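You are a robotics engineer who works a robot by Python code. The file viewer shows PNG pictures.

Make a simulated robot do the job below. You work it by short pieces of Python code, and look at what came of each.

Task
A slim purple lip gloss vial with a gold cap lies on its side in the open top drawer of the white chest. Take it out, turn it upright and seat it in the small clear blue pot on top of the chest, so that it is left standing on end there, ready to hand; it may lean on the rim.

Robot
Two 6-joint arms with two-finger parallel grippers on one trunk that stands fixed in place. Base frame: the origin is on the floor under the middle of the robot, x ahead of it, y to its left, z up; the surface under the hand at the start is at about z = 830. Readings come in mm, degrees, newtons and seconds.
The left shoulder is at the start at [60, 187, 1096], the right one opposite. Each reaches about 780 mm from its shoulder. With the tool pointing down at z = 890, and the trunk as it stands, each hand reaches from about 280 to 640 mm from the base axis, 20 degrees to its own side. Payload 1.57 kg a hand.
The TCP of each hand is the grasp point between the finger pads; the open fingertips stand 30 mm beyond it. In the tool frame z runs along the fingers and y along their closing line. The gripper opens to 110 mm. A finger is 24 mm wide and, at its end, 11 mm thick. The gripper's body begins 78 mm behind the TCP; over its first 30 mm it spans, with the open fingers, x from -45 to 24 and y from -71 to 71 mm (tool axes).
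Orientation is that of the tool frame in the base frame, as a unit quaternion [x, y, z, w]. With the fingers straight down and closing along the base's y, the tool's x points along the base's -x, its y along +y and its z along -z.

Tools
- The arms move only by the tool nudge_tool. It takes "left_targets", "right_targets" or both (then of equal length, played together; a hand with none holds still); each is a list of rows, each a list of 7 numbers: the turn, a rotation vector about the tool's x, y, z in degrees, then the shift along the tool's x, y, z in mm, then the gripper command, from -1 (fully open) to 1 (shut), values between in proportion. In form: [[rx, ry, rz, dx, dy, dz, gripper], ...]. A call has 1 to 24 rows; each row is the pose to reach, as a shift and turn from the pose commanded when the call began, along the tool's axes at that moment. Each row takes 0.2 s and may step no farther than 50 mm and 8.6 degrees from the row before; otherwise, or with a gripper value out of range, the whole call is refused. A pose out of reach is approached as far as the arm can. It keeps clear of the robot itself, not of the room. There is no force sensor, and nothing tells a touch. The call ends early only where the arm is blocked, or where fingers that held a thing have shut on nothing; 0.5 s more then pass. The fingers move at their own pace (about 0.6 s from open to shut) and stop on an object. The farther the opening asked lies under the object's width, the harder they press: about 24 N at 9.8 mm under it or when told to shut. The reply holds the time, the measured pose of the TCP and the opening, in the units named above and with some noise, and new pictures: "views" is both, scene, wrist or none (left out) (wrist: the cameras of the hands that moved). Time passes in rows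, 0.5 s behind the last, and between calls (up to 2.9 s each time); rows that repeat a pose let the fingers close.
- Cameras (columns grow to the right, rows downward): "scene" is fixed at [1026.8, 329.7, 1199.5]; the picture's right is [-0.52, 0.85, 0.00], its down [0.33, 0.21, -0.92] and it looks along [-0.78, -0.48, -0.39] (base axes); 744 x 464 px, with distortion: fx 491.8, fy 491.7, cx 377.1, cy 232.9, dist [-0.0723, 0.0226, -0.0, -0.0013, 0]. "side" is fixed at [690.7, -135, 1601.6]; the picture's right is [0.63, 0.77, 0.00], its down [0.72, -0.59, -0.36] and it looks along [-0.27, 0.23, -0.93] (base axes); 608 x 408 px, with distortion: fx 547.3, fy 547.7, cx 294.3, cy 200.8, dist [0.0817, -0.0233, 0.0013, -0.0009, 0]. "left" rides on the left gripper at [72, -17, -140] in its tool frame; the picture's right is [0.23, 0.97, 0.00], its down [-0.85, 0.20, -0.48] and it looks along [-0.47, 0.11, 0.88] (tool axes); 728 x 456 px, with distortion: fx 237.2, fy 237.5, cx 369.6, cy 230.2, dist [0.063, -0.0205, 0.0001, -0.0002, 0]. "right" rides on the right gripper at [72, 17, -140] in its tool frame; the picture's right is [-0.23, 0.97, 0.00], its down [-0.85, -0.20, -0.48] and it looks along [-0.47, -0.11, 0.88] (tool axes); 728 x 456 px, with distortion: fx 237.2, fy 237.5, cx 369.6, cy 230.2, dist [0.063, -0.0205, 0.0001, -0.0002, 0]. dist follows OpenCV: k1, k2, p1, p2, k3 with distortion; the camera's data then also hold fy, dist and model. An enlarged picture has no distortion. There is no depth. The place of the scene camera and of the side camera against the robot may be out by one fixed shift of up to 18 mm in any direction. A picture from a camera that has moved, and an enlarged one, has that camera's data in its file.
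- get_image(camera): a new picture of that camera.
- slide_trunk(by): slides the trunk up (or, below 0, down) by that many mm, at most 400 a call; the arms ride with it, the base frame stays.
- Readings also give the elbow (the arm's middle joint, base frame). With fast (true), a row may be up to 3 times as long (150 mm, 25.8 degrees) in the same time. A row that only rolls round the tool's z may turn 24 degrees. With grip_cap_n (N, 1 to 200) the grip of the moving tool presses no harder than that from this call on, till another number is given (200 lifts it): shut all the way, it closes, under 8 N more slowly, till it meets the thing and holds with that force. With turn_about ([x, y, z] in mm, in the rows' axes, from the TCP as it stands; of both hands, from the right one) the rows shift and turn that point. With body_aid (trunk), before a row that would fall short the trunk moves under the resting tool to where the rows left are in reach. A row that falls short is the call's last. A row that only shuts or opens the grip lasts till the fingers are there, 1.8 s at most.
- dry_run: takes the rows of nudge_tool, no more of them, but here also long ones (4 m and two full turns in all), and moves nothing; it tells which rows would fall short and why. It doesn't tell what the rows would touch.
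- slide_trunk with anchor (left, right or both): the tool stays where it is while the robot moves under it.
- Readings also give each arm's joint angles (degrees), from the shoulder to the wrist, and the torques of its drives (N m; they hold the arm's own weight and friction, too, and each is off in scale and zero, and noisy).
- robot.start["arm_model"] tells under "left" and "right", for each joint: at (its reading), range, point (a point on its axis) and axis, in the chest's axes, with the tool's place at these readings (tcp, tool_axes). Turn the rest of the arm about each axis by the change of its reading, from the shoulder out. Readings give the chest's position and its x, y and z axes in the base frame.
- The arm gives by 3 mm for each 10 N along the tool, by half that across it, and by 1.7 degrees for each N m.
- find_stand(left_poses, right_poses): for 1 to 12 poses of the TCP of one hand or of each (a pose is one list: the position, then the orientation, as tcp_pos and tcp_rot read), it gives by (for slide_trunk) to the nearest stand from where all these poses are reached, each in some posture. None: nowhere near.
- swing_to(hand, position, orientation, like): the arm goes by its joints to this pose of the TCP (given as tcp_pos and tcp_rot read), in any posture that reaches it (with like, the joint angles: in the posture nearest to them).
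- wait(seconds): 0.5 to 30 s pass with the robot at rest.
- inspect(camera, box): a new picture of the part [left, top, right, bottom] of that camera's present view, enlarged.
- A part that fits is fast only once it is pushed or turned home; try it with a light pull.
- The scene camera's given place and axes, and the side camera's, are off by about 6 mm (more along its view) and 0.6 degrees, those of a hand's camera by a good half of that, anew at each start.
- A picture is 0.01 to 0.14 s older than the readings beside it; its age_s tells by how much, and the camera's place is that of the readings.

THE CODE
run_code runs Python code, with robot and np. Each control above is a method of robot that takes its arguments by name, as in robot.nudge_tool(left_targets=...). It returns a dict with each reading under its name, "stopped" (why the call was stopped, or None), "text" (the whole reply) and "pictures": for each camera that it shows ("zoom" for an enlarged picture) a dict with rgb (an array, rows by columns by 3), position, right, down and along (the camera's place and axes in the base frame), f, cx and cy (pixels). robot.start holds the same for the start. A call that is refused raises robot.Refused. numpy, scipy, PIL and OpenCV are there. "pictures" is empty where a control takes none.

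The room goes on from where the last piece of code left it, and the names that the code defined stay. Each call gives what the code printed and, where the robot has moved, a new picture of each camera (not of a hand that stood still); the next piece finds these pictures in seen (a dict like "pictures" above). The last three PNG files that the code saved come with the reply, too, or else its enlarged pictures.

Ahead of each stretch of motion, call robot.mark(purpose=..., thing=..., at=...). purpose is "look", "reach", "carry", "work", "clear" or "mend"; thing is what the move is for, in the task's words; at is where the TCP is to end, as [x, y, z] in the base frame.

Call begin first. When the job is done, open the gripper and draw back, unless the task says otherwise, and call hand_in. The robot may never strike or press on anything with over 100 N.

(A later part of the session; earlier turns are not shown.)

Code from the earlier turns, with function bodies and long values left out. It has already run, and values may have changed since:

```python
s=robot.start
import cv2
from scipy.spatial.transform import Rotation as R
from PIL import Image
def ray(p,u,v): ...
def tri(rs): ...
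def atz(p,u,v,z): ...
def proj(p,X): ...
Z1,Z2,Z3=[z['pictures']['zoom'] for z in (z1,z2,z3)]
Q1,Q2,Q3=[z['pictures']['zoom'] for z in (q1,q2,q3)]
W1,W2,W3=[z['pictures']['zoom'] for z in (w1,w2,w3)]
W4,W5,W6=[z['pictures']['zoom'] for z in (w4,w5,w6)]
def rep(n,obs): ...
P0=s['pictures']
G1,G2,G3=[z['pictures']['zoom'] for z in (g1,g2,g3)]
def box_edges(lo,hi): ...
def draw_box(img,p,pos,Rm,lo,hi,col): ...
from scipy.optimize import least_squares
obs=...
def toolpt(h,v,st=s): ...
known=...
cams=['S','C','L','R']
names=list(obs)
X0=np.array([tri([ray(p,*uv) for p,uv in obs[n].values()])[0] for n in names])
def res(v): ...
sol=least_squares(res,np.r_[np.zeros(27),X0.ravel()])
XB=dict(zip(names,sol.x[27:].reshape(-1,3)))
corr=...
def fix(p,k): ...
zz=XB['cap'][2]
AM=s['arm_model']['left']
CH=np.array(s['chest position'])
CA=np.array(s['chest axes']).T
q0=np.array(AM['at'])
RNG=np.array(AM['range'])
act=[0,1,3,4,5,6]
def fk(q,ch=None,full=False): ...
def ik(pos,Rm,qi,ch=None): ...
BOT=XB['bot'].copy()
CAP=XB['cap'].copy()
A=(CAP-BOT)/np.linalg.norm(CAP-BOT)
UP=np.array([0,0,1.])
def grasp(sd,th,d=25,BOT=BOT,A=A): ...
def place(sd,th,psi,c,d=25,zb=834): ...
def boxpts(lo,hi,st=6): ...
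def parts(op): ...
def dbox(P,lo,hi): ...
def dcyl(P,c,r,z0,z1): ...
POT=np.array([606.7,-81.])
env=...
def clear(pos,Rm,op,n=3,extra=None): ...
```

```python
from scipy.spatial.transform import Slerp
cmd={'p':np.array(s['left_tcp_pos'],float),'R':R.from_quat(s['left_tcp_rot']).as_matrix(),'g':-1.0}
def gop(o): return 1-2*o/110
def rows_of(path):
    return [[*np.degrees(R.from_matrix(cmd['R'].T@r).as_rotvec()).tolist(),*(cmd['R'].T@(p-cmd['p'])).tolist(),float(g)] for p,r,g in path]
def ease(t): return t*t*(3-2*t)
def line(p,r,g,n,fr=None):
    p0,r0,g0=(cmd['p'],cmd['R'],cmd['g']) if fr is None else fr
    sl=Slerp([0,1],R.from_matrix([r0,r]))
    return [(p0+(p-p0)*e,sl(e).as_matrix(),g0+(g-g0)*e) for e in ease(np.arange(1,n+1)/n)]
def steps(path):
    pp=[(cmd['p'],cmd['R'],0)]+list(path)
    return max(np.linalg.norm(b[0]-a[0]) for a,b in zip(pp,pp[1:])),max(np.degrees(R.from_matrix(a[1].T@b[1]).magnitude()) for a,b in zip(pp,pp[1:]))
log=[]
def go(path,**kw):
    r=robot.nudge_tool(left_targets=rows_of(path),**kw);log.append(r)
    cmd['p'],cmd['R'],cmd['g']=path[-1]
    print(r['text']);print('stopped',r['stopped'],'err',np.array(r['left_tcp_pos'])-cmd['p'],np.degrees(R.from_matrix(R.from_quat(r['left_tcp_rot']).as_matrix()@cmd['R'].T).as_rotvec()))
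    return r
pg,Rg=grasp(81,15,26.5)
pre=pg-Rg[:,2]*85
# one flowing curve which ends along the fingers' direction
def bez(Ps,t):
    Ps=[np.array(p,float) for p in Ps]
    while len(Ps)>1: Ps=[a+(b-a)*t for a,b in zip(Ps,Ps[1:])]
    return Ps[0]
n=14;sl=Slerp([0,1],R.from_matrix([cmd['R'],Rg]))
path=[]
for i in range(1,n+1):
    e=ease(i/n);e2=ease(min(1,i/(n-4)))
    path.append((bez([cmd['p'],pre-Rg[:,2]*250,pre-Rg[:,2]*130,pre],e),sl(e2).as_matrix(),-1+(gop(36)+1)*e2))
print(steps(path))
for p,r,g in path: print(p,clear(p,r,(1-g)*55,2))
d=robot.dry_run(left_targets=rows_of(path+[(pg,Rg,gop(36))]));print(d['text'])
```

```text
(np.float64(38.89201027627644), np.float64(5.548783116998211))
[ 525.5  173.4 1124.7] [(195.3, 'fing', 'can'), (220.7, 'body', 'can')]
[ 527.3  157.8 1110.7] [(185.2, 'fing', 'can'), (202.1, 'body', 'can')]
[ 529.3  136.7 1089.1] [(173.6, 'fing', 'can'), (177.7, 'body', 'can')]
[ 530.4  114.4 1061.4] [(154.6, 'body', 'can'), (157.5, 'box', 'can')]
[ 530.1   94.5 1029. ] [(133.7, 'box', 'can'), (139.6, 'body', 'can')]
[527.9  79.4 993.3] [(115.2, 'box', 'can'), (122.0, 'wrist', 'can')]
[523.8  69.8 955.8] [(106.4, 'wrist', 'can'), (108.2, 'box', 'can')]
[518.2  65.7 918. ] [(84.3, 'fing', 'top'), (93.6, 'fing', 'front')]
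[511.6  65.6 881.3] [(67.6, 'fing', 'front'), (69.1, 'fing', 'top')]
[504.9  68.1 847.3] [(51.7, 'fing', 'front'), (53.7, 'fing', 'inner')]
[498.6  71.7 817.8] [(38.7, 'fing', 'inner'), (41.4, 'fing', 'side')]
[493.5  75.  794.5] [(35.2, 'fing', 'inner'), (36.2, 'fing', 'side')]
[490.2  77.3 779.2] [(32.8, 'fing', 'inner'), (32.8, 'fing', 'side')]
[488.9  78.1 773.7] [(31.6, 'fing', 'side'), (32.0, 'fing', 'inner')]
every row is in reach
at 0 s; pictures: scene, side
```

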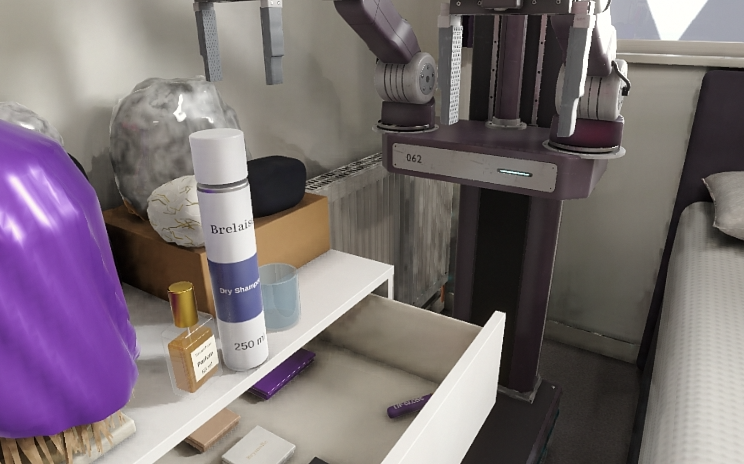

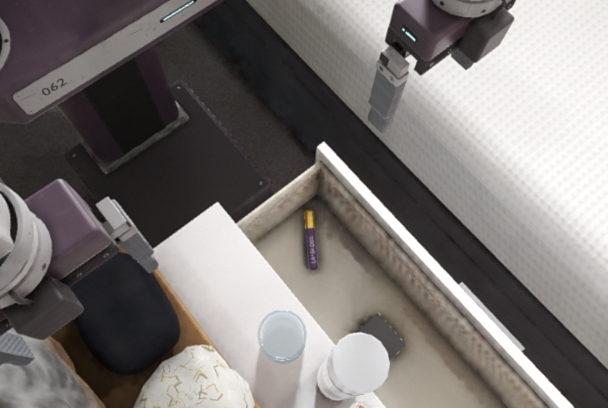

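```python
pp_,Rp=place(80,0,-62,POT,26.5)
print(np.degrees(R.from_matrix(Rg.T@Rp).magnitude()))
vial_t=np.array([Rg.T@(BOT+A*t+8*(np.cos(a)*UP+np.sin(a)*Rg[:,1])-pg) for t in np.linspace(0,111,12) for a in np.linspace(0,6.28,9)])
def carry_path(pg,Rg,above,Rp,n=24,g=1.0):
    sl=Slerp([0,1],R.from_matrix([Rg,Rp]));out=[]
    for i in range(1,n+1):
        t=i/n;e=ease(t)
        out.append((bez([pg,pg-Rg[:,2]*200,np.array([520,70,990.]),np.array([540,30,1020.]),above],e),sl(ease(np.clip((t-.3)/.7,0,1))).as_matrix(),g))
    return out
cp=carry_path(pg,Rg,pp_+[0,0,85],Rp)
q,e=ik(pg,Rg,[-14,90,0,70,0,60,-20])
for p,r,g in cp:
    q,e=ik(p,r,q);print(p,q,round(e,1),clear(p,r,16,2,vial_t))
d=robot.dry_run(left_targets=rows_of([(pre,Rg,0.3),(pg,Rg,0.3)]+cp[1::2]+[(pp_,Rp,1)]));print(d['text'])
```

```text
158.26774419265334
[471.7  90.  695.5] [-16.   84.1   0.   53.4  -5.6  56.9 -14.9] 0.0 [(7.2, 'body', 'inner'), (11.8, 'vial', 'side')]
[474.1  88.3 706.6] [-16.1  82.6   0.   53.9  -5.5  57.9 -14.9] 0.0 [(8.8, 'body', 'inner'), (14.2, 'vial', 'side')]
[477.8  85.9 723.8] [-16.2  80.3   0.   54.5  -5.4  59.6 -14.9] 0.0 [(17.9, 'vial', 'side'), (20.2, 'body', 'front')]
[482.3  83.  746. ] [-16.4  77.6   0.   54.8  -5.2  62.  -15. ] 0.0 [(22.4, 'vial', 'side'), (27.3, 'body', 'front')]
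[487.5  79.8 771.7] [-16.6  74.8   0.   54.5  -5.   65.1 -15.2] 0.0 [(27.6, 'vial', 'side'), (35.8, 'fing', 'side')]
[492.9  76.5 799.7] [-16.8  72.1   0.   53.4  -4.8  68.9 -15.4] 0.0 [(33.0, 'vial', 'side'), (41.0, 'vial', 'inner')]
[498.4  73.2 828.6] [-16.9  69.8   0.   51.1  -4.7  73.4 -15.7] 0.0 [(40.9, 'vial', 'side'), (46.8, 'vial', 'inner')]
[503.8  69.8 857.4] [-16.8  68.9   0.   46.3  -3.8  79.5 -15.8] 0.0 [(49.9, 'vial', 'top'), (58.9, 'vial', 'side')]
[509.1  66.2 885. ] [-15.7  71.5   0.   34.6  -1.2  90.  -15.1] 0.0 [(55.4, 'vial', 'top'), (76.8, 'vial', 'pot')]
[514.3  62.  910.5] [-13.8  78.6   0.   14.2   3.2 104.4 -12.1] 5.2 [(69.0, 'vial', 'top'), (74.3, 'vial', 'pot')]
[519.5  57.1 933.4] [-11.2  76.6   0.   14.2   9.5 106.7  -7. ] 16.9 [(73.4, 'vial', 'pot'), (84.9, 'vial', 'top')]
[524.9  51.1 953.1] [ -8.1  75.5   0.   14.2  17.5 108.3  -0. ] 27.6 [(75.6, 'vial', 'pot'), (92.3, 'body', 'can')]
[530.6  43.9 969.5] [ -4.7  75.5   0.   14.2  27.  109.2   8.5] 34.8 [(78.5, 'vial', 'pot'), (91.5, 'body', 'can')]
[536.7  35.3 982.4] [ -1.5  76.5   0.   14.2  37.3 109.   18.2] 36.9 [(80.1, 'vial', 'pot'), (90.2, 'body', 'can')]
[543.2  25.4 992. ] [  1.1  78.5   0.   14.2  47.7 107.7  28.2] 33.0 [(78.9, 'vial', 'pot'), (88.0, 'vial', 'can')]
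[550.2  14.4 998.6] [  2.9  81.1   0.   14.2  57.4 105.3  37.5] 23.4 [(73.3, 'vial', 'pot'), (83.7, 'vial', 'can')]
[ 557.6    2.5 1002.5] [  3.8  84.    0.   14.2  66.  101.9  45.7] 9.6 [(64.2, 'vial', 'pot'), (78.3, 'vial', 'can')]
[ 565.    -9.8 1004.3] [ 4.  76.3  0.  36.6 72.8 93.1 41.1] 0.0 [(52.8, 'vial', 'pot'), (72.5, 'vial', 'can')]
[ 572.4  -21.9 1004.4] [ 3.5 69.5  0.  56.8 82.1 85.1 35.3] 0.0 [(40.5, 'vial', 'pot'), (66.0, 'fing', 'can')]
[ 579.3  -33.2 1003.5] [ 2.1 66.1  0.  69.6 92.4 80.1 31.6] 0.0 [(29.9, 'vial', 'pot'), (55.5, 'fing', 'can')]
[ 585.3  -43.1 1002. ] [  0.1  64.    0.   78.3 102.4  77.2  28.8] 0.0 [(24.0, 'vial', 'pot'), (47.4, 'fing', 'can')]
[ 590.1  -50.8 1000.5] [ -1.9  62.9   0.   84.1 110.9  75.7  27. ] 0.0 [(22.2, 'vial', 'pot'), (41.8, 'fing', 'can')]
[593.2 -55.8 999.4] [ -3.5  62.3   0.   87.3 116.6  75.   26. ] 0.0 [(21.1, 'vial', 'pot'), (38.6, 'fing', 'can')]
[594.3 -57.6 999. ] [ -4.1  62.1   0.   88.4 118.6  74.8  25.7] 0.0 [(20.7, 'vial', 'pot'), (37.6, 'fing', 'can')]
left hand would fall short: row 7, 8, 9, 10, 11, 12, 13, 14, 15 (row 7: the arm is stretched; short by 10.0 mm and 2.0 degrees; another posture of the arm reaches the last pose; with body_aid the robot looks for a place from which the rows are in reach)
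at 0 s; pictures: scene, side
```

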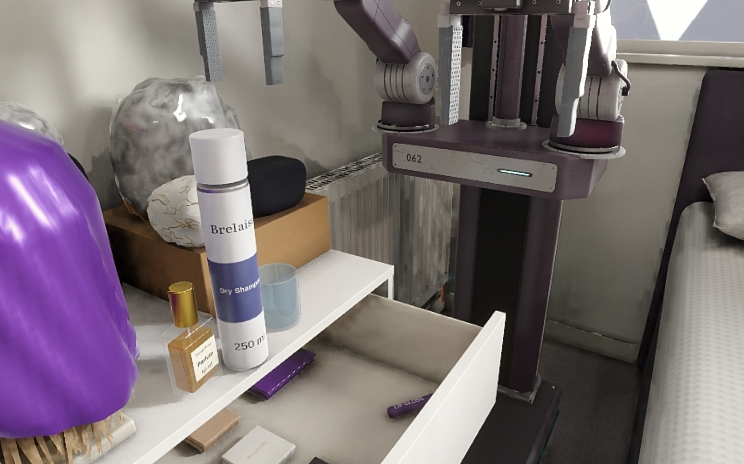

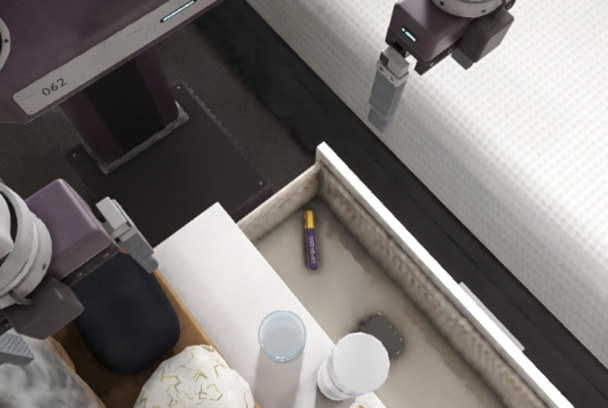

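```python
def carry_path(pg,Rg,above,Rp,n=24,g=1.0,t0=0.25):
    qa,_=ik(np.array([490,70,850.]),Rg,[-16,70,0,50,-5,70,-15]);qb,_=ik(above,Rp,[-4,62,0,88,118,75,26]);out=[]
    for i in range(1,n+1):
        t=i/n;e=ease(t);u=ease(np.clip((t-t0)/(1-t0),0,1))
        r=R.from_matrix(fk(qa+(qb-qa)*u)[1]).as_matrix()
        out.append((bez([pg,pg-Rg[:,2]*200,np.array([470,70,990.]),np.array([520,-10,1020.]),above],e),r,g))
    return out
cp=carry_path(pg,Rg,pp_+[0,0,85],Rp)
q,e=ik(pg,Rg,[-14,90,0,70,0,60,-20]);rl=Rg
for p,r,g in cp:
    q,e=ik(p,r,q);print(p,q,round(e,1),clear(p,r,16,2,vial_t),round(np.degrees(R.from_matrix(rl.T@r).magnitude()),1));rl=r
d=robot.dry_run(left_targets=rows_of([(pre,Rg,0.3),(pg,Rg,0.3)]+cp[1::2]+[(pp_,Rp,1)]));print(d['text'])
```

```text
[471.7  90.  695.5] [-16.   84.1   0.   53.4  -5.6  56.9 -14.9] 0.0 [(7.2, 'body', 'inner'), (11.8, 'vial', 'side')] 0.0
[474.   88.3 706.6] [-16.1  82.6   0.   54.   -5.5  57.8 -14.9] 0.0 [(8.8, 'body', 'inner'), (14.1, 'vial', 'side')] 0.0
[477.3  85.9 723.8] [-16.3  80.2   0.   54.8  -5.4  59.4 -14.9] 0.0 [(17.3, 'vial', 'side'), (20.3, 'body', 'front')] 0.0
[480.9  82.9 746. ] [-16.5  77.3   0.   55.6  -5.2  61.5 -15. ] 0.0 [(21.0, 'vial', 'side'), (27.4, 'body', 'front')] 0.0
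[484.4  79.6 771.7] [-16.7  74.    0.   56.3  -5.   64.1 -15. ] 0.0 [(24.5, 'vial', 'side'), (32.7, 'fing', 'side')] 0.0
[487.5  76.  799.7] [-17.   70.7   0.   56.5  -4.8  67.2 -15.1] 0.0 [(27.6, 'vial', 'side'), (35.7, 'fing', 'side')] 0.0
[489.9  72.1 828.6] [-16.8  68.    0.   55.2  -3.6  71.5 -15.1] 0.0 [(32.1, 'vial', 'side'), (40.9, 'fing', 'side')] 1.4
[491.7  67.8 857.4] [-15.8  66.4   0.   51.7  -0.7  77.4 -14.9] 0.0 [(49.4, 'vial', 'side'), (50.1, 'vial', 'top')] 3.9
[493.3  62.7 885. ] [-14.   66.4   0.   45.7   3.7  84.8 -13.5] 0.0 [(55.5, 'vial', 'top'), (72.1, 'vial', 'side')] 6.1
[495.1  56.7 910.5] [-11.7  68.4   0.   36.6   9.3  93.6 -10.1] 0.0 [(68.9, 'vial', 'top'), (79.2, 'vial', 'pot')] 8.1
[497.6  49.6 933.4] [ -9.1  74.8   0.   20.   16.5 105.6  -3.1] 0.0 [(77.0, 'vial', 'pot'), (84.1, 'vial', 'top')] 9.7
[501.2  41.1 953.1] [ -6.3  76.8   0.   14.2  25.1 109.9   5.3] 4.5 [(76.7, 'vial', 'pot'), (96.4, 'vial', 'top')] 11.1
[506.2  31.4 969.5] [ -3.5  77.1   0.   14.2  34.1 110.1  14. ] 6.8 [(77.2, 'vial', 'pot'), (105.1, 'vial', 'top')] 12.1
[512.9  20.7 982.4] [ -1.1  78.2   0.   14.2  43.3 109.2  23.3] 5.7 [(76.4, 'vial', 'pot'), (104.5, 'vial', 'can')] 12.9
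[521.1   9.2 992. ] [  0.7  80.    0.   14.2  52.2 107.2  32.6] 0.8 [(73.1, 'vial', 'pot'), (99.1, 'vial', 'can')] 13.2
[530.7  -2.5 998.6] [ 2.1 71.3  0.  37.4 58.7 96.6 30.4] 0.0 [(66.0, 'vial', 'pot'), (93.3, 'vial', 'can')] 13.3
[ 541.3  -14.  1002.5] [ 2.8 67.5  0.  50.6 67.2 89.7 30.7] 0.0 [(56.6, 'vial', 'pot'), (86.8, 'vial', 'can')] 13.0
[ 552.3  -24.8 1004.3] [ 2.7 65.1  0.  61.4 76.5 84.1 30.5] 0.0 [(45.9, 'vial', 'pot'), (80.1, 'vial', 'can')] 12.3
[ 563.1  -34.5 1004.4] [ 2.  63.5  0.  70.2 86.3 80.  29.5] 0.0 [(35.5, 'vial', 'pot'), (72.2, 'vial', 'box')] 11.3
[ 573.2  -42.6 1003.5] [ 0.7 62.6  0.  77.2 96.  77.3 28.3] 0.0 [(27.4, 'vial', 'pot'), (60.8, 'fing', 'can')] 10.0
[ 581.8  -49.1 1002. ] [ -0.9  62.2   0.   82.3 104.9  75.8  27.1] 0.0 [(23.7, 'vial', 'pot'), (50.9, 'fing', 'can')] 8.3
[ 588.5  -53.8 1000.5] [ -2.5  62.1   0.   85.7 112.1  75.1  26.2] 0.0 [(22.1, 'vial', 'pot'), (43.6, 'fing', 'can')] 6.3
[592.8 -56.6 999.4] [ -3.7  62.1   0.   87.7 116.9  74.8  25.8] 0.0 [(21.0, 'vial', 'pot'), (39.1, 'fing', 'can')] 4.0
[594.3 -57.6 999. ] [ -4.1  62.1   0.   88.4 118.6  74.8  25.7] 0.0 [(20.7, 'vial', 'pot'), (37.6, 'fing', 'can')] 1.4
left hand would fall short: row 8, 9, 10, 11 (row 8: the arm is stretched; short by 15.0 mm and 6.0 degrees; another posture of the arm reaches the last pose; with body_aid the robot looks for a place from which the rows are in reach)
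at 0 s; pictures: scene, side
```

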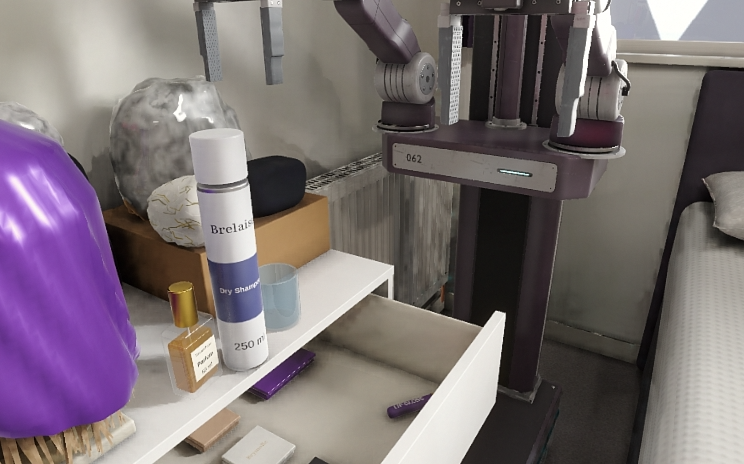

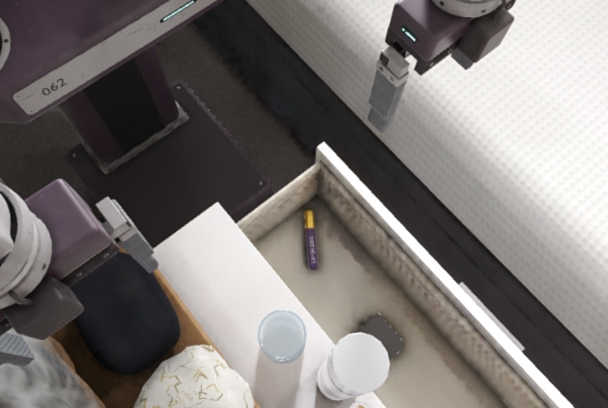

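```python
def trap(n,k):
    w=np.minimum(1,np.minimum(np.arange(1,n+1),np.arange(n,0,-1))/(k+1));return np.cumsum(w)/w.sum()
def lift_turn(pg,Rg,above,Rp,g=1.0,ch=None):
    pl=np.array([478,68,875.]);Rl=R.from_rotvec([0,0,np.radians(-6)]).as_matrix()@grasp(81,4)[1]
    sl=Slerp([0,1],R.from_matrix([Rg,Rl]));n=10
    lift=[(bez([pg,pg-Rg[:,2]*90,pl],ease(i/n)),sl(ease(np.clip((i/n-.4)/.6,0,1))).as_matrix(),g) for i in range(1,n+1)]
    qa,_=ik(pl,Rl,[-16,70,0,50,-5,70,-15],ch);qb,_=ik(above,Rp,[-4,62,0,88,118,75,26],ch);turn=[]
    for u in trap(24,3):
        r=R.from_matrix(fk(qa+(qb-qa)*u,ch)[1]).as_matrix()
        turn.append((bez([pl,np.array([465,35,965.]),np.array([515,-25,1015.]),above],u),r,g))
    turn[-1]=(above,Rp,g)
    return lift,turn
lift,turn=lift_turn(pg,Rg,pp_+[0,0,85],Rp)
q,e=ik(pg,Rg,[-14,90,0,70,0,60,-20]);rl=Rg
for p,r,g in lift+turn:
    q,e=ik(p,r,q);print(p,q,round(e,1),clear(p,r,16,2,vial_t),round(np.degrees(R.from_matrix(rl.T@r).magnitude()),1));rl=r
d=robot.dry_run(left_targets=rows_of([(pre,Rg,0.3),(pg,Rg,0.3)]+(lift+turn)[1::2]+[(pp_,Rp,1)]));print(d['text'])
```

```text
[471.9  89.8 696.5] [-16.   84.    0.   53.5  -5.6  57.  -14.9] 0.0 [(7.3, 'body', 'inner'), (12.0, 'vial', 'side')] 0.0
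[474.5  87.9 709.8] [-16.1  82.1   0.   54.2  -5.5  58.1 -14.9] 0.0 [(9.9, 'body', 'inner'), (14.6, 'vial', 'side')] 0.0
[477.7  85.  729.6] [-16.3  79.3   0.   55.4  -5.4  59.7 -14.9] 0.0 [(17.8, 'vial', 'side'), (21.1, 'body', 'front')] 0.0
[480.5  81.7 754. ] [-16.6  75.9   0.   56.8  -5.2  61.8 -14.9] 0.0 [(20.6, 'vial', 'side'), (28.8, 'fing', 'side')] 0.0
[482.2  78.3 780.9] [-16.8  71.2   0.   60.   -4.9  62.3 -15.3] 0.0 [(22.7, 'vial', 'side'), (30.8, 'fing', 'side')] 0.9
[482.6  75.1 808.3] [-17.   65.4   0.   65.6  -4.4  60.6 -16.5] 0.0 [(24.1, 'vial', 'side'), (31.8, 'fing', 'side')] 2.3
[481.7  72.2 833.8] [-17.   59.5   0.   71.6  -3.8  58.  -18.3] 0.0 [(28.8, 'vial', 'side'), (36.7, 'fing', 'side')] 3.0
[480.2  70.  855. ] [-16.9  54.3   0.   76.7  -3.   55.4 -20.2] 0.0 [(40.8, 'vial', 'side'), (44.5, 'vial', 'top')] 3.0
[478.6  68.5 869.6] [-16.8  50.8   0.   80.3  -2.3  53.4 -21.8] 0.0 [(47.1, 'vial', 'top'), (51.6, 'vial', 'side')] 2.3
[478.  68. 875.] [-16.8  49.4   0.   81.7  -2.   52.6 -22.4] 0.0 [(49.5, 'vial', 'top'), (55.9, 'vial', 'side')] 0.9
[477.6  66.8 878.2] [-16.3  49.4   0.   80.8  -0.6  53.9 -22.2] 0.0 [(51.7, 'vial', 'top'), (57.9, 'vial', 'side')] 2.0
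[476.8  64.4 884.5] [-15.4  49.5   0.   79.1   2.1  56.6 -21.4] 0.0 [(56.1, 'vial', 'top'), (62.4, 'vial', 'side')] 4.1
[476.2  60.5 893.7] [-14.   49.8   0.   76.4   5.9  60.5 -19.9] 0.0 [(62.9, 'vial', 'top'), (70.1, 'vial', 'side')] 6.1
[476.   55.2 905.4] [-12.2  50.5   0.   72.9  10.6  65.5 -17.1] 0.0 [(71.7, 'vial', 'top'), (74.9, 'fing', 'top')] 8.1
[476.6  49.5 916.5] [-10.4  51.4   0.   69.6  15.2  70.  -13.8] 0.0 [(79.0, 'fing', 'top'), (79.5, 'vial', 'top')] 8.1
[478.   43.6 927.1] [-8.7 52.5  0.  66.5 19.6 74.  -9.9] 0.0 [(81.7, 'vial', 'pot'), (84.9, 'fing', 'top')] 8.1
[480.1  37.5 937. ] [-7.  53.5  0.  63.9 24.1 77.4 -5.7] 0.0 [(81.6, 'vial', 'pot'), (91.6, 'vial', 'top')] 8.1
[483.   31.2 946.3] [-5.5 54.6  0.  61.9 28.6 80.1 -1.3] 0.0 [(81.7, 'vial', 'pot'), (96.0, 'vial', 'top')] 8.0
[486.6  24.8 954.9] [-4.  55.6  0.  60.5 33.3 82.   3.1] 0.0 [(81.5, 'vial', 'pot'), (99.3, 'vial', 'top')] 8.0
[490.9  18.3 962.9] [-2.7 56.3  0.  59.9 38.  83.2  7.4] 0.0 [(80.9, 'vial', 'pot'), (101.5, 'vial', 'top')] 8.0
[495.9  11.7 970.2] [-1.4 56.9  0.  60.2 42.9 83.6 11.5] 0.0 [(79.5, 'vial', 'pot'), (101.0, 'fing', 'pot')] 8.0
[501.5   5.  976.8] [-0.4 57.3  0.  61.2 47.8 83.4 15.2] 0.0 [(77.3, 'vial', 'pot'), (97.6, 'fing', 'pot')] 7.9
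[507.8  -1.6 982.6] [ 0.5 57.5  0.  62.9 53.  82.6 18.4] 0.0 [(74.2, 'vial', 'pot'), (94.8, 'fing', 'pot')] 7.9
[514.6  -8.2 987.7] [ 1.2 57.6  0.  65.2 58.3 81.4 21.1] 0.0 [(70.1, 'vial', 'pot'), (92.6, 'fing', 'pot')] 7.9
[522.1 -14.7 992.1] [ 1.7 57.7  0.  68.  64.  80.  23.2] 0.0 [(64.9, 'vial', 'pot'), (91.1, 'fing', 'pot')] 7.8
[530.1 -21.1 995.7] [ 1.9 57.7  0.  71.1 69.9 78.5 24.8] 0.0 [(58.4, 'vial', 'pot'), (84.4, 'vial', 'box')] 7.8
[538.6 -27.3 998.5] [ 1.9 57.9  0.  74.3 76.2 77.  25.8] 0.0 [(51.0, 'vial', 'pot'), (77.6, 'vial', 'box')] 7.8
[ 547.7  -33.4 1000.4] [ 1.6 58.1  0.  77.5 83.  75.7 26.3] 0.0 [(43.0, 'vial', 'pot'), (71.7, 'vial', 'box')] 7.7
[ 557.2  -39.3 1001.6] [ 0.9 58.6  0.  80.5 90.2 74.8 26.4] 0.0 [(34.8, 'vial', 'pot'), (66.9, 'vial', 'box')] 7.7
[ 567.3  -44.9 1002. ] [-0.  59.2  0.  83.4 97.8 74.2 26.3] 0.0 [(27.3, 'vial', 'pot'), (63.2, 'vial', 'box')] 7.6
[ 577.7  -50.2 1001.4] [ -1.4  60.1   0.   85.8 105.9  74.1  25.9] 0.0 [(22.9, 'vial', 'pot'), (54.7, 'fing', 'can')] 7.6
[ 585.9  -54.  1000.5] [ -2.6  61.    0.   87.3 112.2  74.3  25.7] 0.0 [(21.8, 'vial', 'pot'), (46.2, 'fing', 'can')] 5.6
[591.4 -56.4 999.5] [ -3.6  61.7   0.   88.  116.5  74.6  25.7] 0.0 [(21.1, 'vial', 'pot'), (40.5, 'fing', 'can')] 3.7
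[594.3 -57.6 999. ] [ -4.1  62.1   0.   88.4 118.6  74.8  25.7] 0.0 [(20.7, 'vial', 'pot'), (37.6, 'fing', 'can')] 1.9
every row is in reach
at 0 s; pictures: scene, side
```

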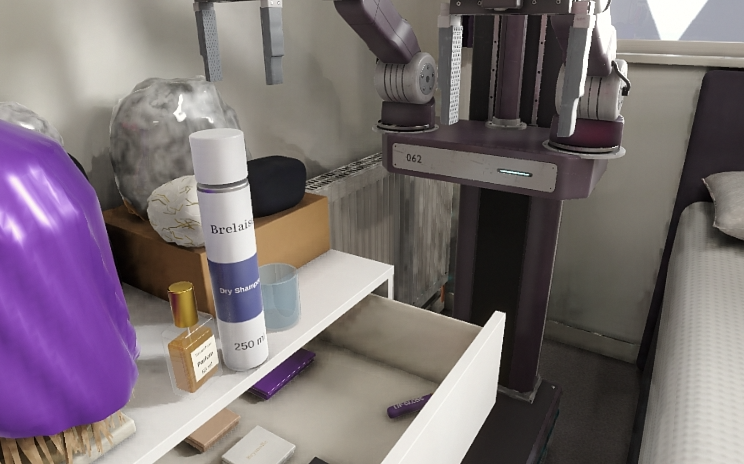

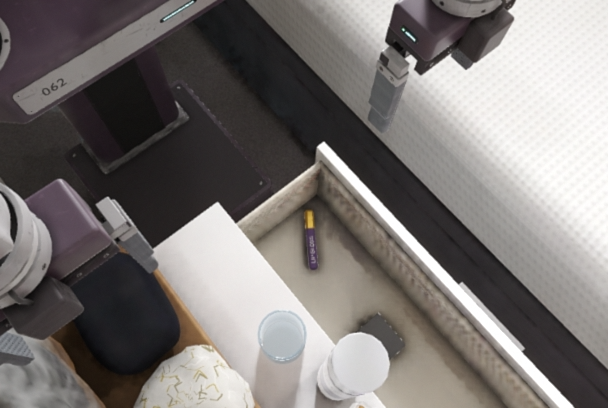

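```python
robot.mark(purpose='reach',thing='purple lip gloss vial',at=pg.round(1).tolist())
r1=go(path)
```

```text
time: 3.9
left_tcp_pos: [488.1, 79.4, 772.7]
left_tcp_rot: [0.294, 0.947, 0.038, -0.125]
left_opening: 35.3
left_joint angles: [-16.6, 74.1, 0.0, 55.2, -5.0, 65.0, -15.3]
left_joint torques: [0.67, -20.93, -0.18, -2.5, -0.1, 0.21, 0.01]
left_elbow: [330.2, 104.0, 1145.3]
right_tcp_pos: [505.0, -208.3, 1154.6]
right_tcp_rot: [0.0, 1.0, -0.001, -0.001]
right_opening: 110.0
right_joint angles: [2.8, 42.1, 0.0, 28.9, 0.0, 109.1, -2.7]
right_joint torques: [0.06, -10.2, -0.56, -2.23, 0.27, 0.17, 0.03]
right_elbow: [276.3, -197.1, 1285.9]
left joints allow a turn about the tool's z of: [150.0, -180.0]
trunk travel left (down, up): [-624.0, 366.0]
chest position: [2.5, -0.8, 1096.5]
chest axes: [[1.0, 0.0, -0.0021], [0.0, 1.0, 0.0005], [0.0021, -0.0005, 1.0]]
stopped None err [-0.8  1.3 -1. ] [-0.1  0.1  0. ]
at 4 s; pictures: scene, left, side
```

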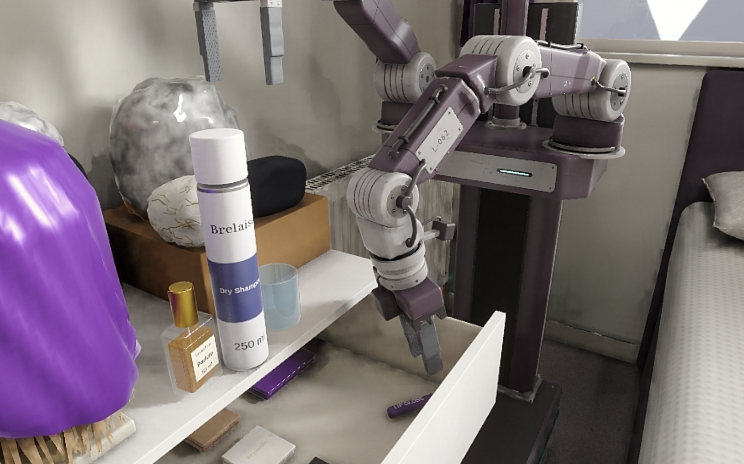

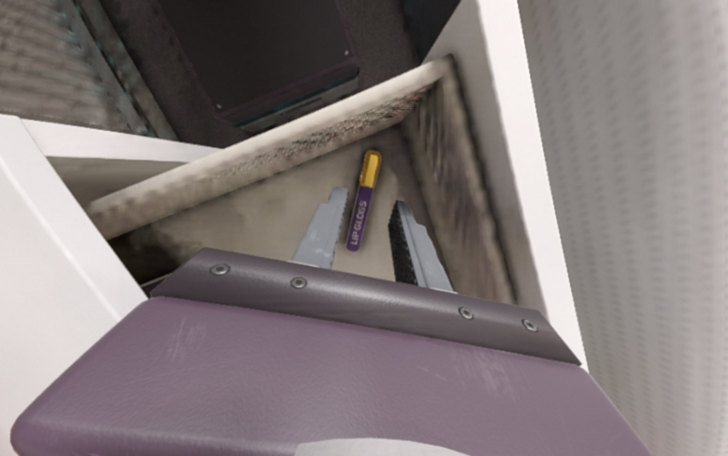

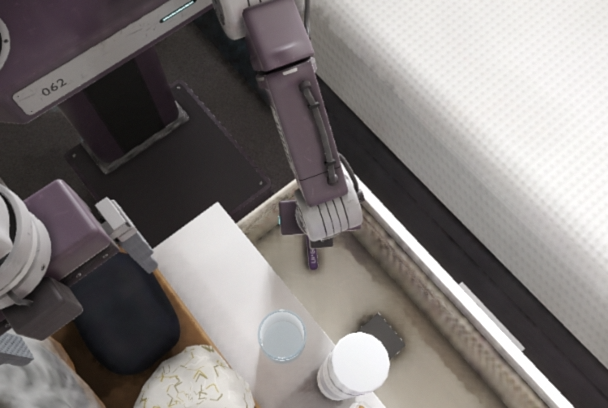

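```python
S1=dict(seen)
a1=robot.inspect(camera='left',box=[290,140,450,260])['pictures']['zoom']
a2=robot.inspect(camera='scene',box=[360,320,490,425])['pictures']['zoom']
a3=robot.inspect(camera='right',box=[440,40,570,140])['pictures']['zoom']
```

```text
at 4 s; pictures: 027_zoom.png, 028_zoom.png, 029_zoom.png
```

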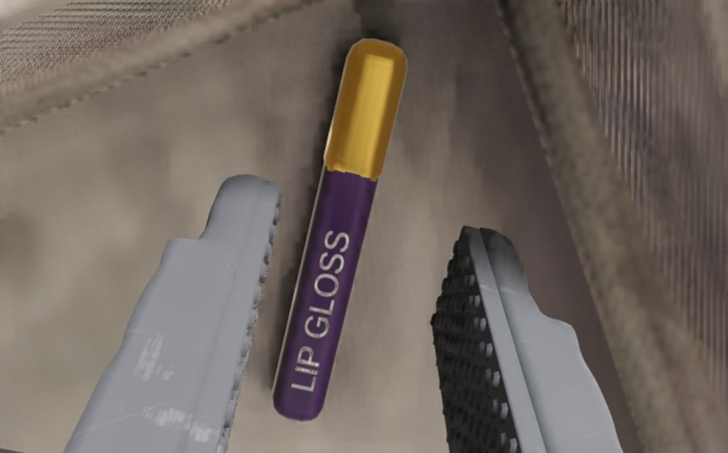

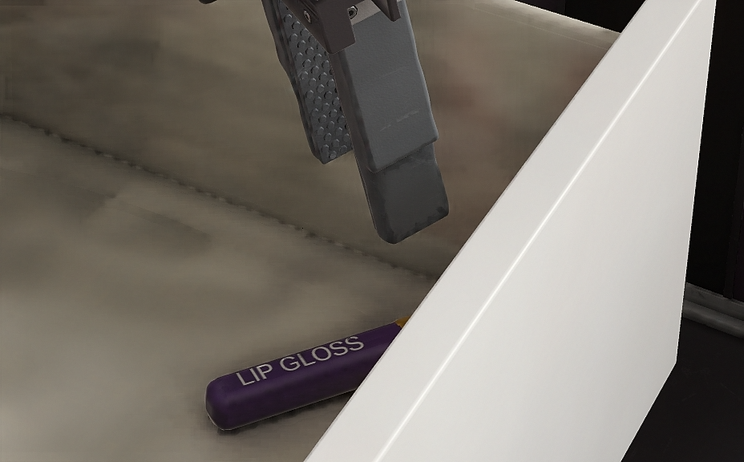

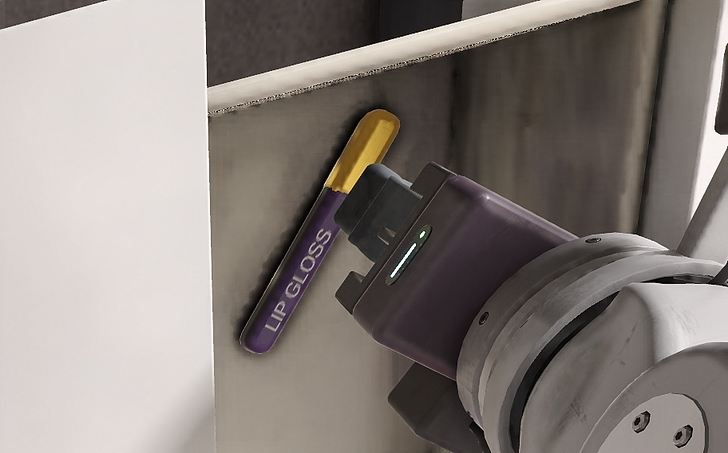

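```python
a4=robot.inspect(camera='left',box=[0,90,130,240])['pictures']['zoom']
a5=robot.inspect(camera='left',box=[340,0,580,160])['pictures']['zoom']
a6=robot.inspect(camera='scene',box=[330,170,490,340])['pictures']['zoom']
for v in [(12,-17.65,30),(12,17.65,30),(-12,17.65,30)]: print(proj(a1,toolpt('left',v,r1)))
for v in [(-12,28.65,30),(12,28.65,30),(-12,-17.65,30)]: print(proj(fix(a2,'C'),toolpt('left',v,r1)))
print(proj(a1,[XB['cap'],XB['joint'],XB['bot']]))
```

```text
[[285.3 180.9]]
[[458.7 219.3]]
[[427.5 322.9]]
[[389.8 241.6]]
[[451.8 207.5]]
[[323.7 161.1]]
[[381.5  35.6]
 [352.7 165.1]
 [299.2 412.6]]
at 4 s; pictures: 030_zoom.png, 031_zoom.png, 032_zoom.png
```

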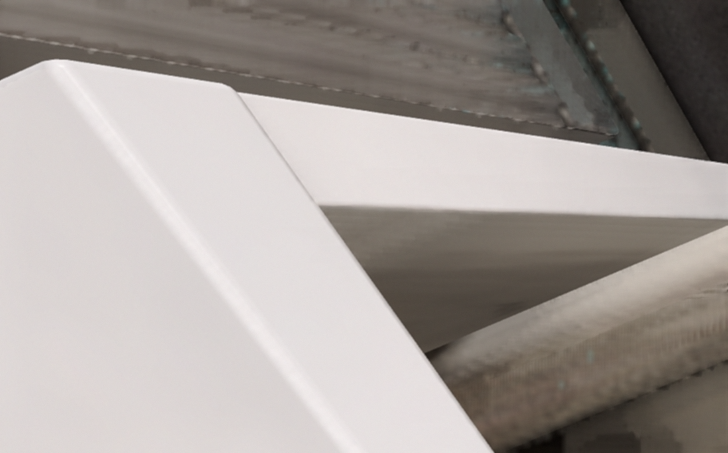

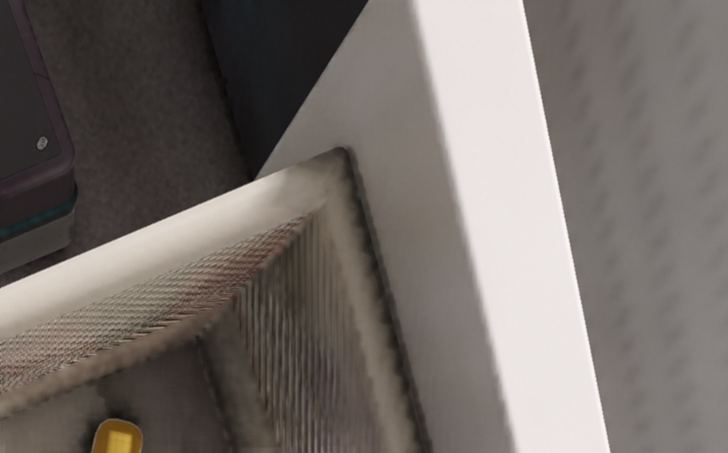

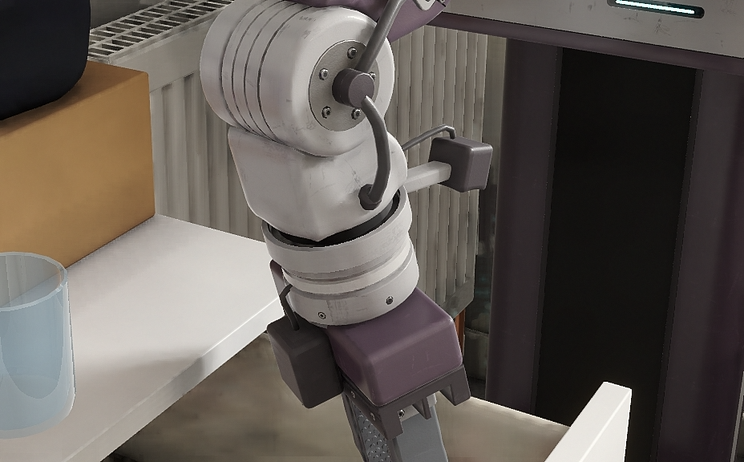

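```python
def axes(p): return np.stack([p['right'],p['down'],p['along']],1)
O=[(n,k,p,uv,4 if n=='can' else 1.0) for n in names for k,(p,uv) in obs[n].items()]
O+=[('cap','L',a1,(378,39),.7),('bot','L',a1,(297,418),.8),('joint','L',a1,(351,173),.5),('chest','L',a4,(49,57),.6),('bot','C',a2,(215,408),1)]
K2=known+[('L',a1,(282,182),toolpt('left',(12,-18,30),r1)),('L',a1,(463,223),toolpt('left',(12,18,30),r1)),('L',a1,(431,322),toolpt('left',(-12,18,30),r1)),
('C',a2,(391,246),toolpt('left',(-12,28.65,30),r1)),('C',a2,(451,213),toolpt('left',(12,28.65,30),r1)),('C',a2,(323,164),toolpt('left',(-12,-17.65,30),r1))]
def BA(O,K2,X0d):
    nm=list(X0d)
    def cam(v,k,p):
        i=cams.index(k);c=v[6*i:6*i+6];M=axes(p);q=dict(p)
        q['position']=p['position']+M@c[:3]+(v[24:27] if k in 'SC' else 0)
        M2=M@R.from_rotvec(np.radians(c[3:])).as_matrix()
        q['right'],q['down'],q['along']=M2.T
        return q
    def res(v):
        X=dict(zip(nm,v[27:].reshape(-1,3)));r=[]
        for n,k,p,uv,sg in O:
            o,d=ray(cam(v,k,p),*uv);r.extend(np.cross(X[n]-o,d)/sg)
        for k,p,uv,x in K2:
            o,d=ray(cam(v,k,p),*uv);r.extend(np.cross(x-o,d)/(0.5 if k=='L' else 1.2))
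        for i,k in enumerate(cams):
            c=v[6*i:6*i+6];r.extend(c[:3]/(5 if k in 'SC' else 2.2));r.extend(c[3:]/(0.45 if k in 'SC' else 0.25))
        r.extend(v[24:27]/8);return np.array(r)
    so=least_squares(res,np.r_[np.zeros(27),np.array([X0d[n] for n in nm]).ravel()])
    sd=np.sqrt(np.diag(np.linalg.inv(so.jac.T@so.jac)))
    print(so.cost);print(np.array2string(so.x[:24].reshape(4,6),precision=2),so.x[24:27])
    for n,x,e in zip(nm,so.x[27:].reshape(-1,3),sd[27:].reshape(-1,3)): print(n,x,e)
    return dict(zip(nm,so.x[27:].reshape(-1,3))),(lambda p,k:cam(so.x,k,p))
XB2,fix2=BA(O,K2,XB)
print('wall corner',tri([ray(fix2(a5,'L'),345,146),ray(fix2(W3,'R'),538,65)]))
for z in (785,790):
    print(z,[atz(fix2(a5,'L'),*uv,z) for uv in [(0,288),(255,180),(0,345),(310,212),(390,450),(428,450)]])
print([atz(fix2(a5,'L'),*uv,811) for uv in [(413,0),(514,450),(524,0),(610,450)]])
zz=XB2['joint'][2]
print('dia',np.linalg.norm(atz(fix2(a1,'L'),324,166,zz)-atz(fix2(a1,'L'),379,178,zz)),np.linalg.norm(atz(fix2(a1,'L'),297,285,zz)-atz(fix2(a1,'L'),349,296,zz)))
```

```text
19.206168140889822
[[ 1.2  -2.1  -1.2   0.08  0.4  -0.23]
 [ 1.    1.01  3.1   0.15 -0.4   0.31]
 [-1.14 -1.4   1.87 -0.32  0.34 -0.04]
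 [-0.71 -0.78 -0.14 -0.02  0.11 -0.11]] [-7.8  3.8 -0.7]
chest [386.3 -28.4 828.7] [0.7 0.7 1.1]
fo [404.6 168.9 811.8] [0.8 0.7 1.3]
fi [404.7 154.5 811.7] [0.8 0.7 1.3]
cap [441.1 110.6 667.8] [0.6 0.7 2.8]
bot [532.6  48.2 667.2] [0.6 0.6 1.3]
joint [471.1  90.1 669.6] [0.5 0.5 2.6]
rim [606.3 -80.2 898.8] [0.9 0.9 1.3]
can [ 689.2  -58.2 1098.9] [2.8 2.9 3.1]
wall corner (array([418.4, 150.8, 788.1]), [0.1, 0.1])
785 [array([416.9,  86.3, 785. ]), array([416.9, 135.5, 785. ]), array([425.7,  82.5, 785. ]), array([425.3, 143.4, 785. ]), array([470.7, 145.8, 785. ]), array([473.5, 152.9, 785. ])]
790 [array([418.2,  86.2, 790. ]), array([418.2, 133.7, 790. ]), array([426.6,  82.5, 790. ]), array([426.2, 141.2, 790. ]), array([470. , 143.6, 790. ]), array([472.7, 150.5, 790. ])]
[array([410.3, 153.9, 811. ]), array([474.6, 153.4, 811. ]), array([415.6, 168.9, 811. ]), array([480.6, 168.6, 811. ])]
dia 15.685379904740588 15.257172536105776
at 4 s; pictures: none, as the robot has not moved
```

```python
BOT=XB2['bot'].copy();CAP=XB2['cap'].copy();BOT[2]=CAP[2]=667.3
A=(CAP-BOT)/np.linalg.norm(CAP-BOT);print(A.round(3).tolist(),np.linalg.norm(CAP-BOT),(XB2['joint']-BOT)@A)
env['side']=lambda P:dbox(P,(416,-300,650),(426,155,789));env['inner']=lambda P:dbox(P,(415,143.5,650),(1200,155,789));env['front']=lambda P:dbox(P,(403,153,620),(1200,171,813))
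cmd['p']=cmd['p']+np.array([-0.7,1.1,-0.8])
pg,Rg=grasp(81.5,15.5,26.2,BOT,A)
print(pg,clear(pg,Rg,36,4),(pg+Rg@[-12,0,30])[2])
r2=go(line(pg,Rg,gop(36),8))
b1=robot.inspect(camera='left',box=[290,140,450,270])['pictures']['zoom']
b2=robot.inspect(camera='scene',box=[370,330,490,425])['pictures']['zoom']
```

```text
[-0.826, 0.563, 0.0] 110.72956332842827 74.40978208358449
[471.1  90.2 692.5] [(5.8, 'body', 'inner'), (11.7, 'body', 'side'), (12.6, 'fing', 'side'), (15.3, 'body', 'front')] 660.4313437648681
time: 5.8
left_tcp_pos: [471.9, 89.7, 692.6]
left_tcp_rot: [0.294, 0.946, 0.041, -0.13]
left_opening: 35.3
left_joint angles: [-16.2, 84.6, 0.0, 52.6, -5.8, 57.8, -14.5]
left_joint torques: [0.04, -20.89, 0.08, -2.26, -0.15, 0.2, 0.03]
left_elbow: [335.6, 108.3, 1087.0]
right_tcp_pos: [505.1, -208.3, 1154.6]
right_tcp_rot: [0.0, 1.0, -0.001, -0.001]
right_opening: 110.0
right_joint angles: [2.8, 42.1, 0.0, 28.9, 0.0, 109.1, -2.7]
right_joint torques: [-0.08, -10.06, -0.6, -2.25, 0.28, 0.13, 0.01]
right_elbow: [276.3, -197.1, 1285.9]
left joints allow a turn about the tool's z of: [150.0, -180.0]
trunk travel left (down, up): [-624.0, 366.0]
chest position: [2.6, -0.9, 1096.5]
chest axes: [[1.0, 0.0, -0.0022], [0.0, 1.0, 0.0005], [0.0022, -0.0005, 1.0]]
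stopped None err [ 0.8 -0.5  0.1] [ 0.1  0.1 -0.3]
at 6 s; pictures: scene, left, side, 034_zoom.png, 035_zoom.png
```

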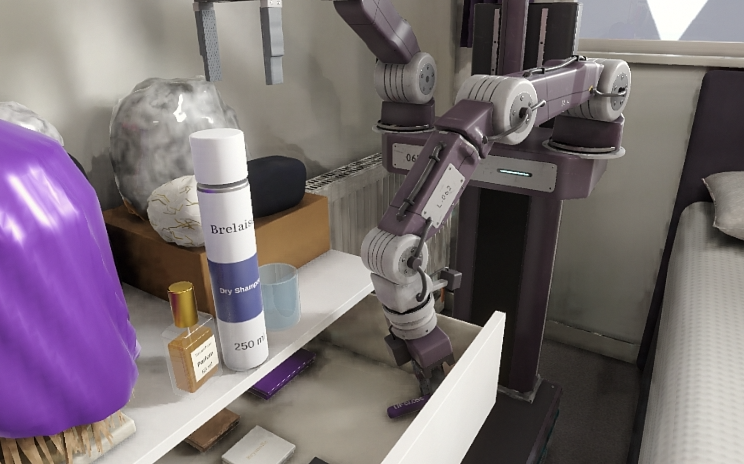

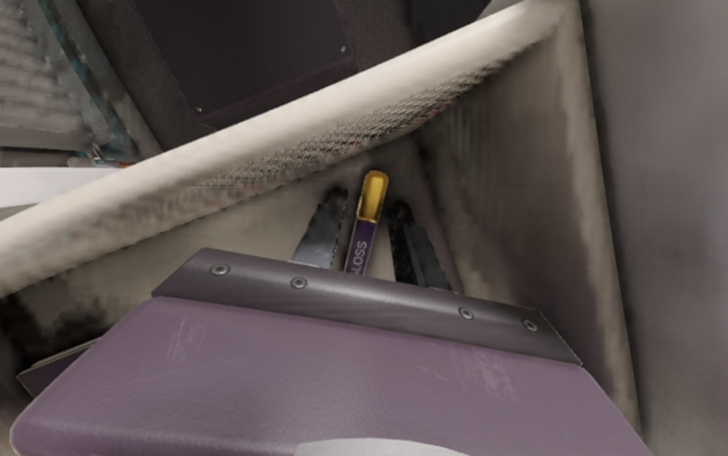

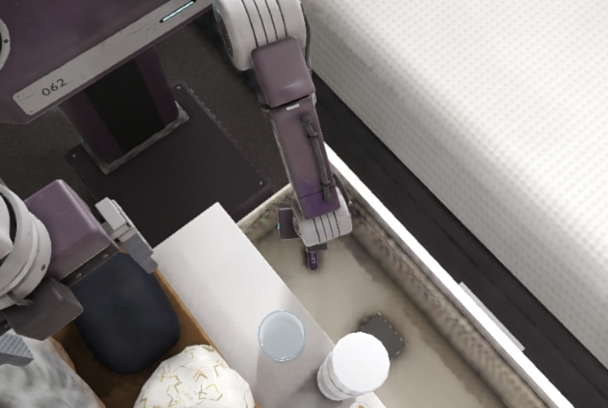

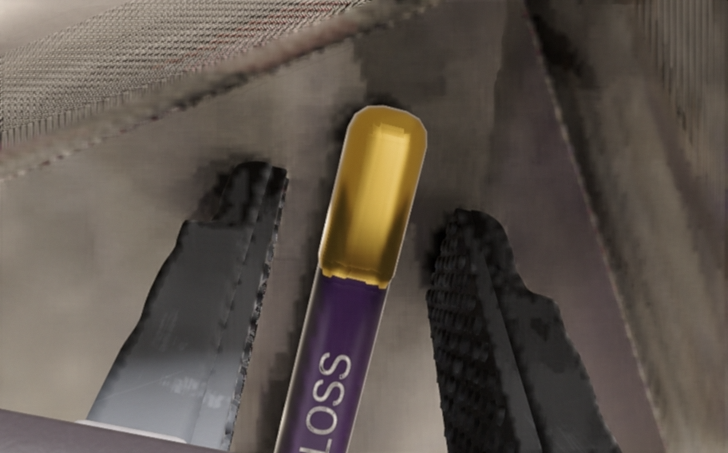

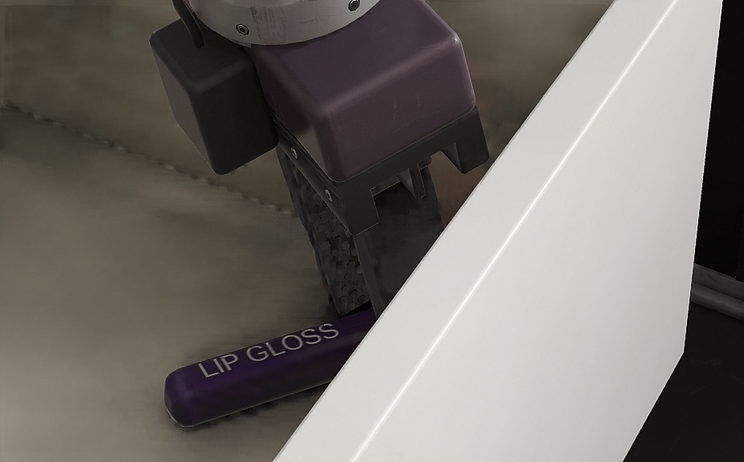

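```python
Rm2=R.from_quat(r2['left_tcp_rot']).as_matrix();p2=np.array(r2['left_tcp_pos'])
for n,u,v in [('cap',(378,39),(391,106)),('jl',(324,166),(318,266)),('jr',(378,180),(390,286)),('S',(338,231),(336,353))]:
    X,e=tri([ray(fix2(a1,'L'),*u),ray(fix2(b1,'L'),*v)]);print(n,X,e,Rm2.T@(X-p2))
# letters on top of the vial in scene and hand cameras
print('S end',tri([ray(fix2(a1,'L'),338,231),ray(fix2(b1,'L'),336,353),ray(fix2(b2,'C'),339,331)]))
print('L corner',tri([ray(fix2(a1,'L'),314,392),ray(fix2(b2,'C'),205,377)]))
print('L top',tri([ray(fix2(a1,'L'),292,387),ray(fix2(b2,'C'),198,364)]))
print(proj(fix2(b2,'C'),toolpt('left',(-12,-17.65,30),r2)),toolpt('left',(-12,-17.65,30),r2))
```

```text
cap [441.3 109.1 671.7] [0.7, 0.7] [29.2 -1.3 29.9]
jl [466.4  83.  672.7] [0.9, 0.9] [-4.7 -8.7 19.3]
jr [475.5  95.4 674.9] [0.8, 0.8] [-4.6  6.7 17.1]
S [483.5  79.9 679.9] [1.0, 1.0] [-18.   -1.5   8.2]
S end (array([484.6,  80.2, 673.5]), [0.5, 1.7, 1.2])
L corner (array([525.3,  56.2, 674.6]), [0.6, 0.6])
L top (array([521.4,  51.2, 674.4]), [0.3, 0.3])
[[342.7 317.1]] [464.8  73.2 660.5]
at 6 s; pictures: none, as the robot has not moved
```

```python
r3=go([(pg,Rg,1.0)],grip_cap_n=15)
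c1=robot.inspect(camera='left',box=[290,140,450,270])['pictures']['zoom']
c2=robot.inspect(camera='scene',box=[370,330,490,425])['pictures']['zoom']
```

```text
time: 7.1
left_tcp_pos: [471.7, 90.2, 692.6]
left_tcp_rot: [0.293, 0.947, 0.039, -0.13]
left_opening: 15.1
left_joint angles: [-16.0, 84.4, 0.0, 53.0, -5.6, 57.4, -14.7]
left_joint torques: [0.65, -20.57, -0.11, -2.35, -0.12, 0.27, -0.04]
left_elbow: [334.7, 108.1, 1090.0]
right_tcp_pos: [505.1, -208.3, 1154.5]
right_tcp_rot: [0.0, 1.0, -0.001, -0.001]
right_opening: 110.0
right_joint angles: [2.8, 42.1, 0.0, 28.9, 0.0, 109.1, -2.7]
right_joint torques: [0.25, -10.16, -0.58, -2.28, 0.25, 0.18, 0.02]
right_elbow: [276.3, -197.1, 1285.9]
left joints allow a turn about the tool's z of: [150.0, -180.0]
trunk travel left (down, up): [-624.0, 366.0]
chest position: [2.6, -0.8, 1096.5]
chest axes: [[1.0, 0.0, -0.0022], [0.0, 1.0, 0.0005], [0.0022, -0.0005, 1.0]]
stopped None err [0.6 0.  0.1] [-0.1  0.2 -0.1]
at 7 s; pictures: scene, left, side, 038_zoom.png, 039_zoom.png
```

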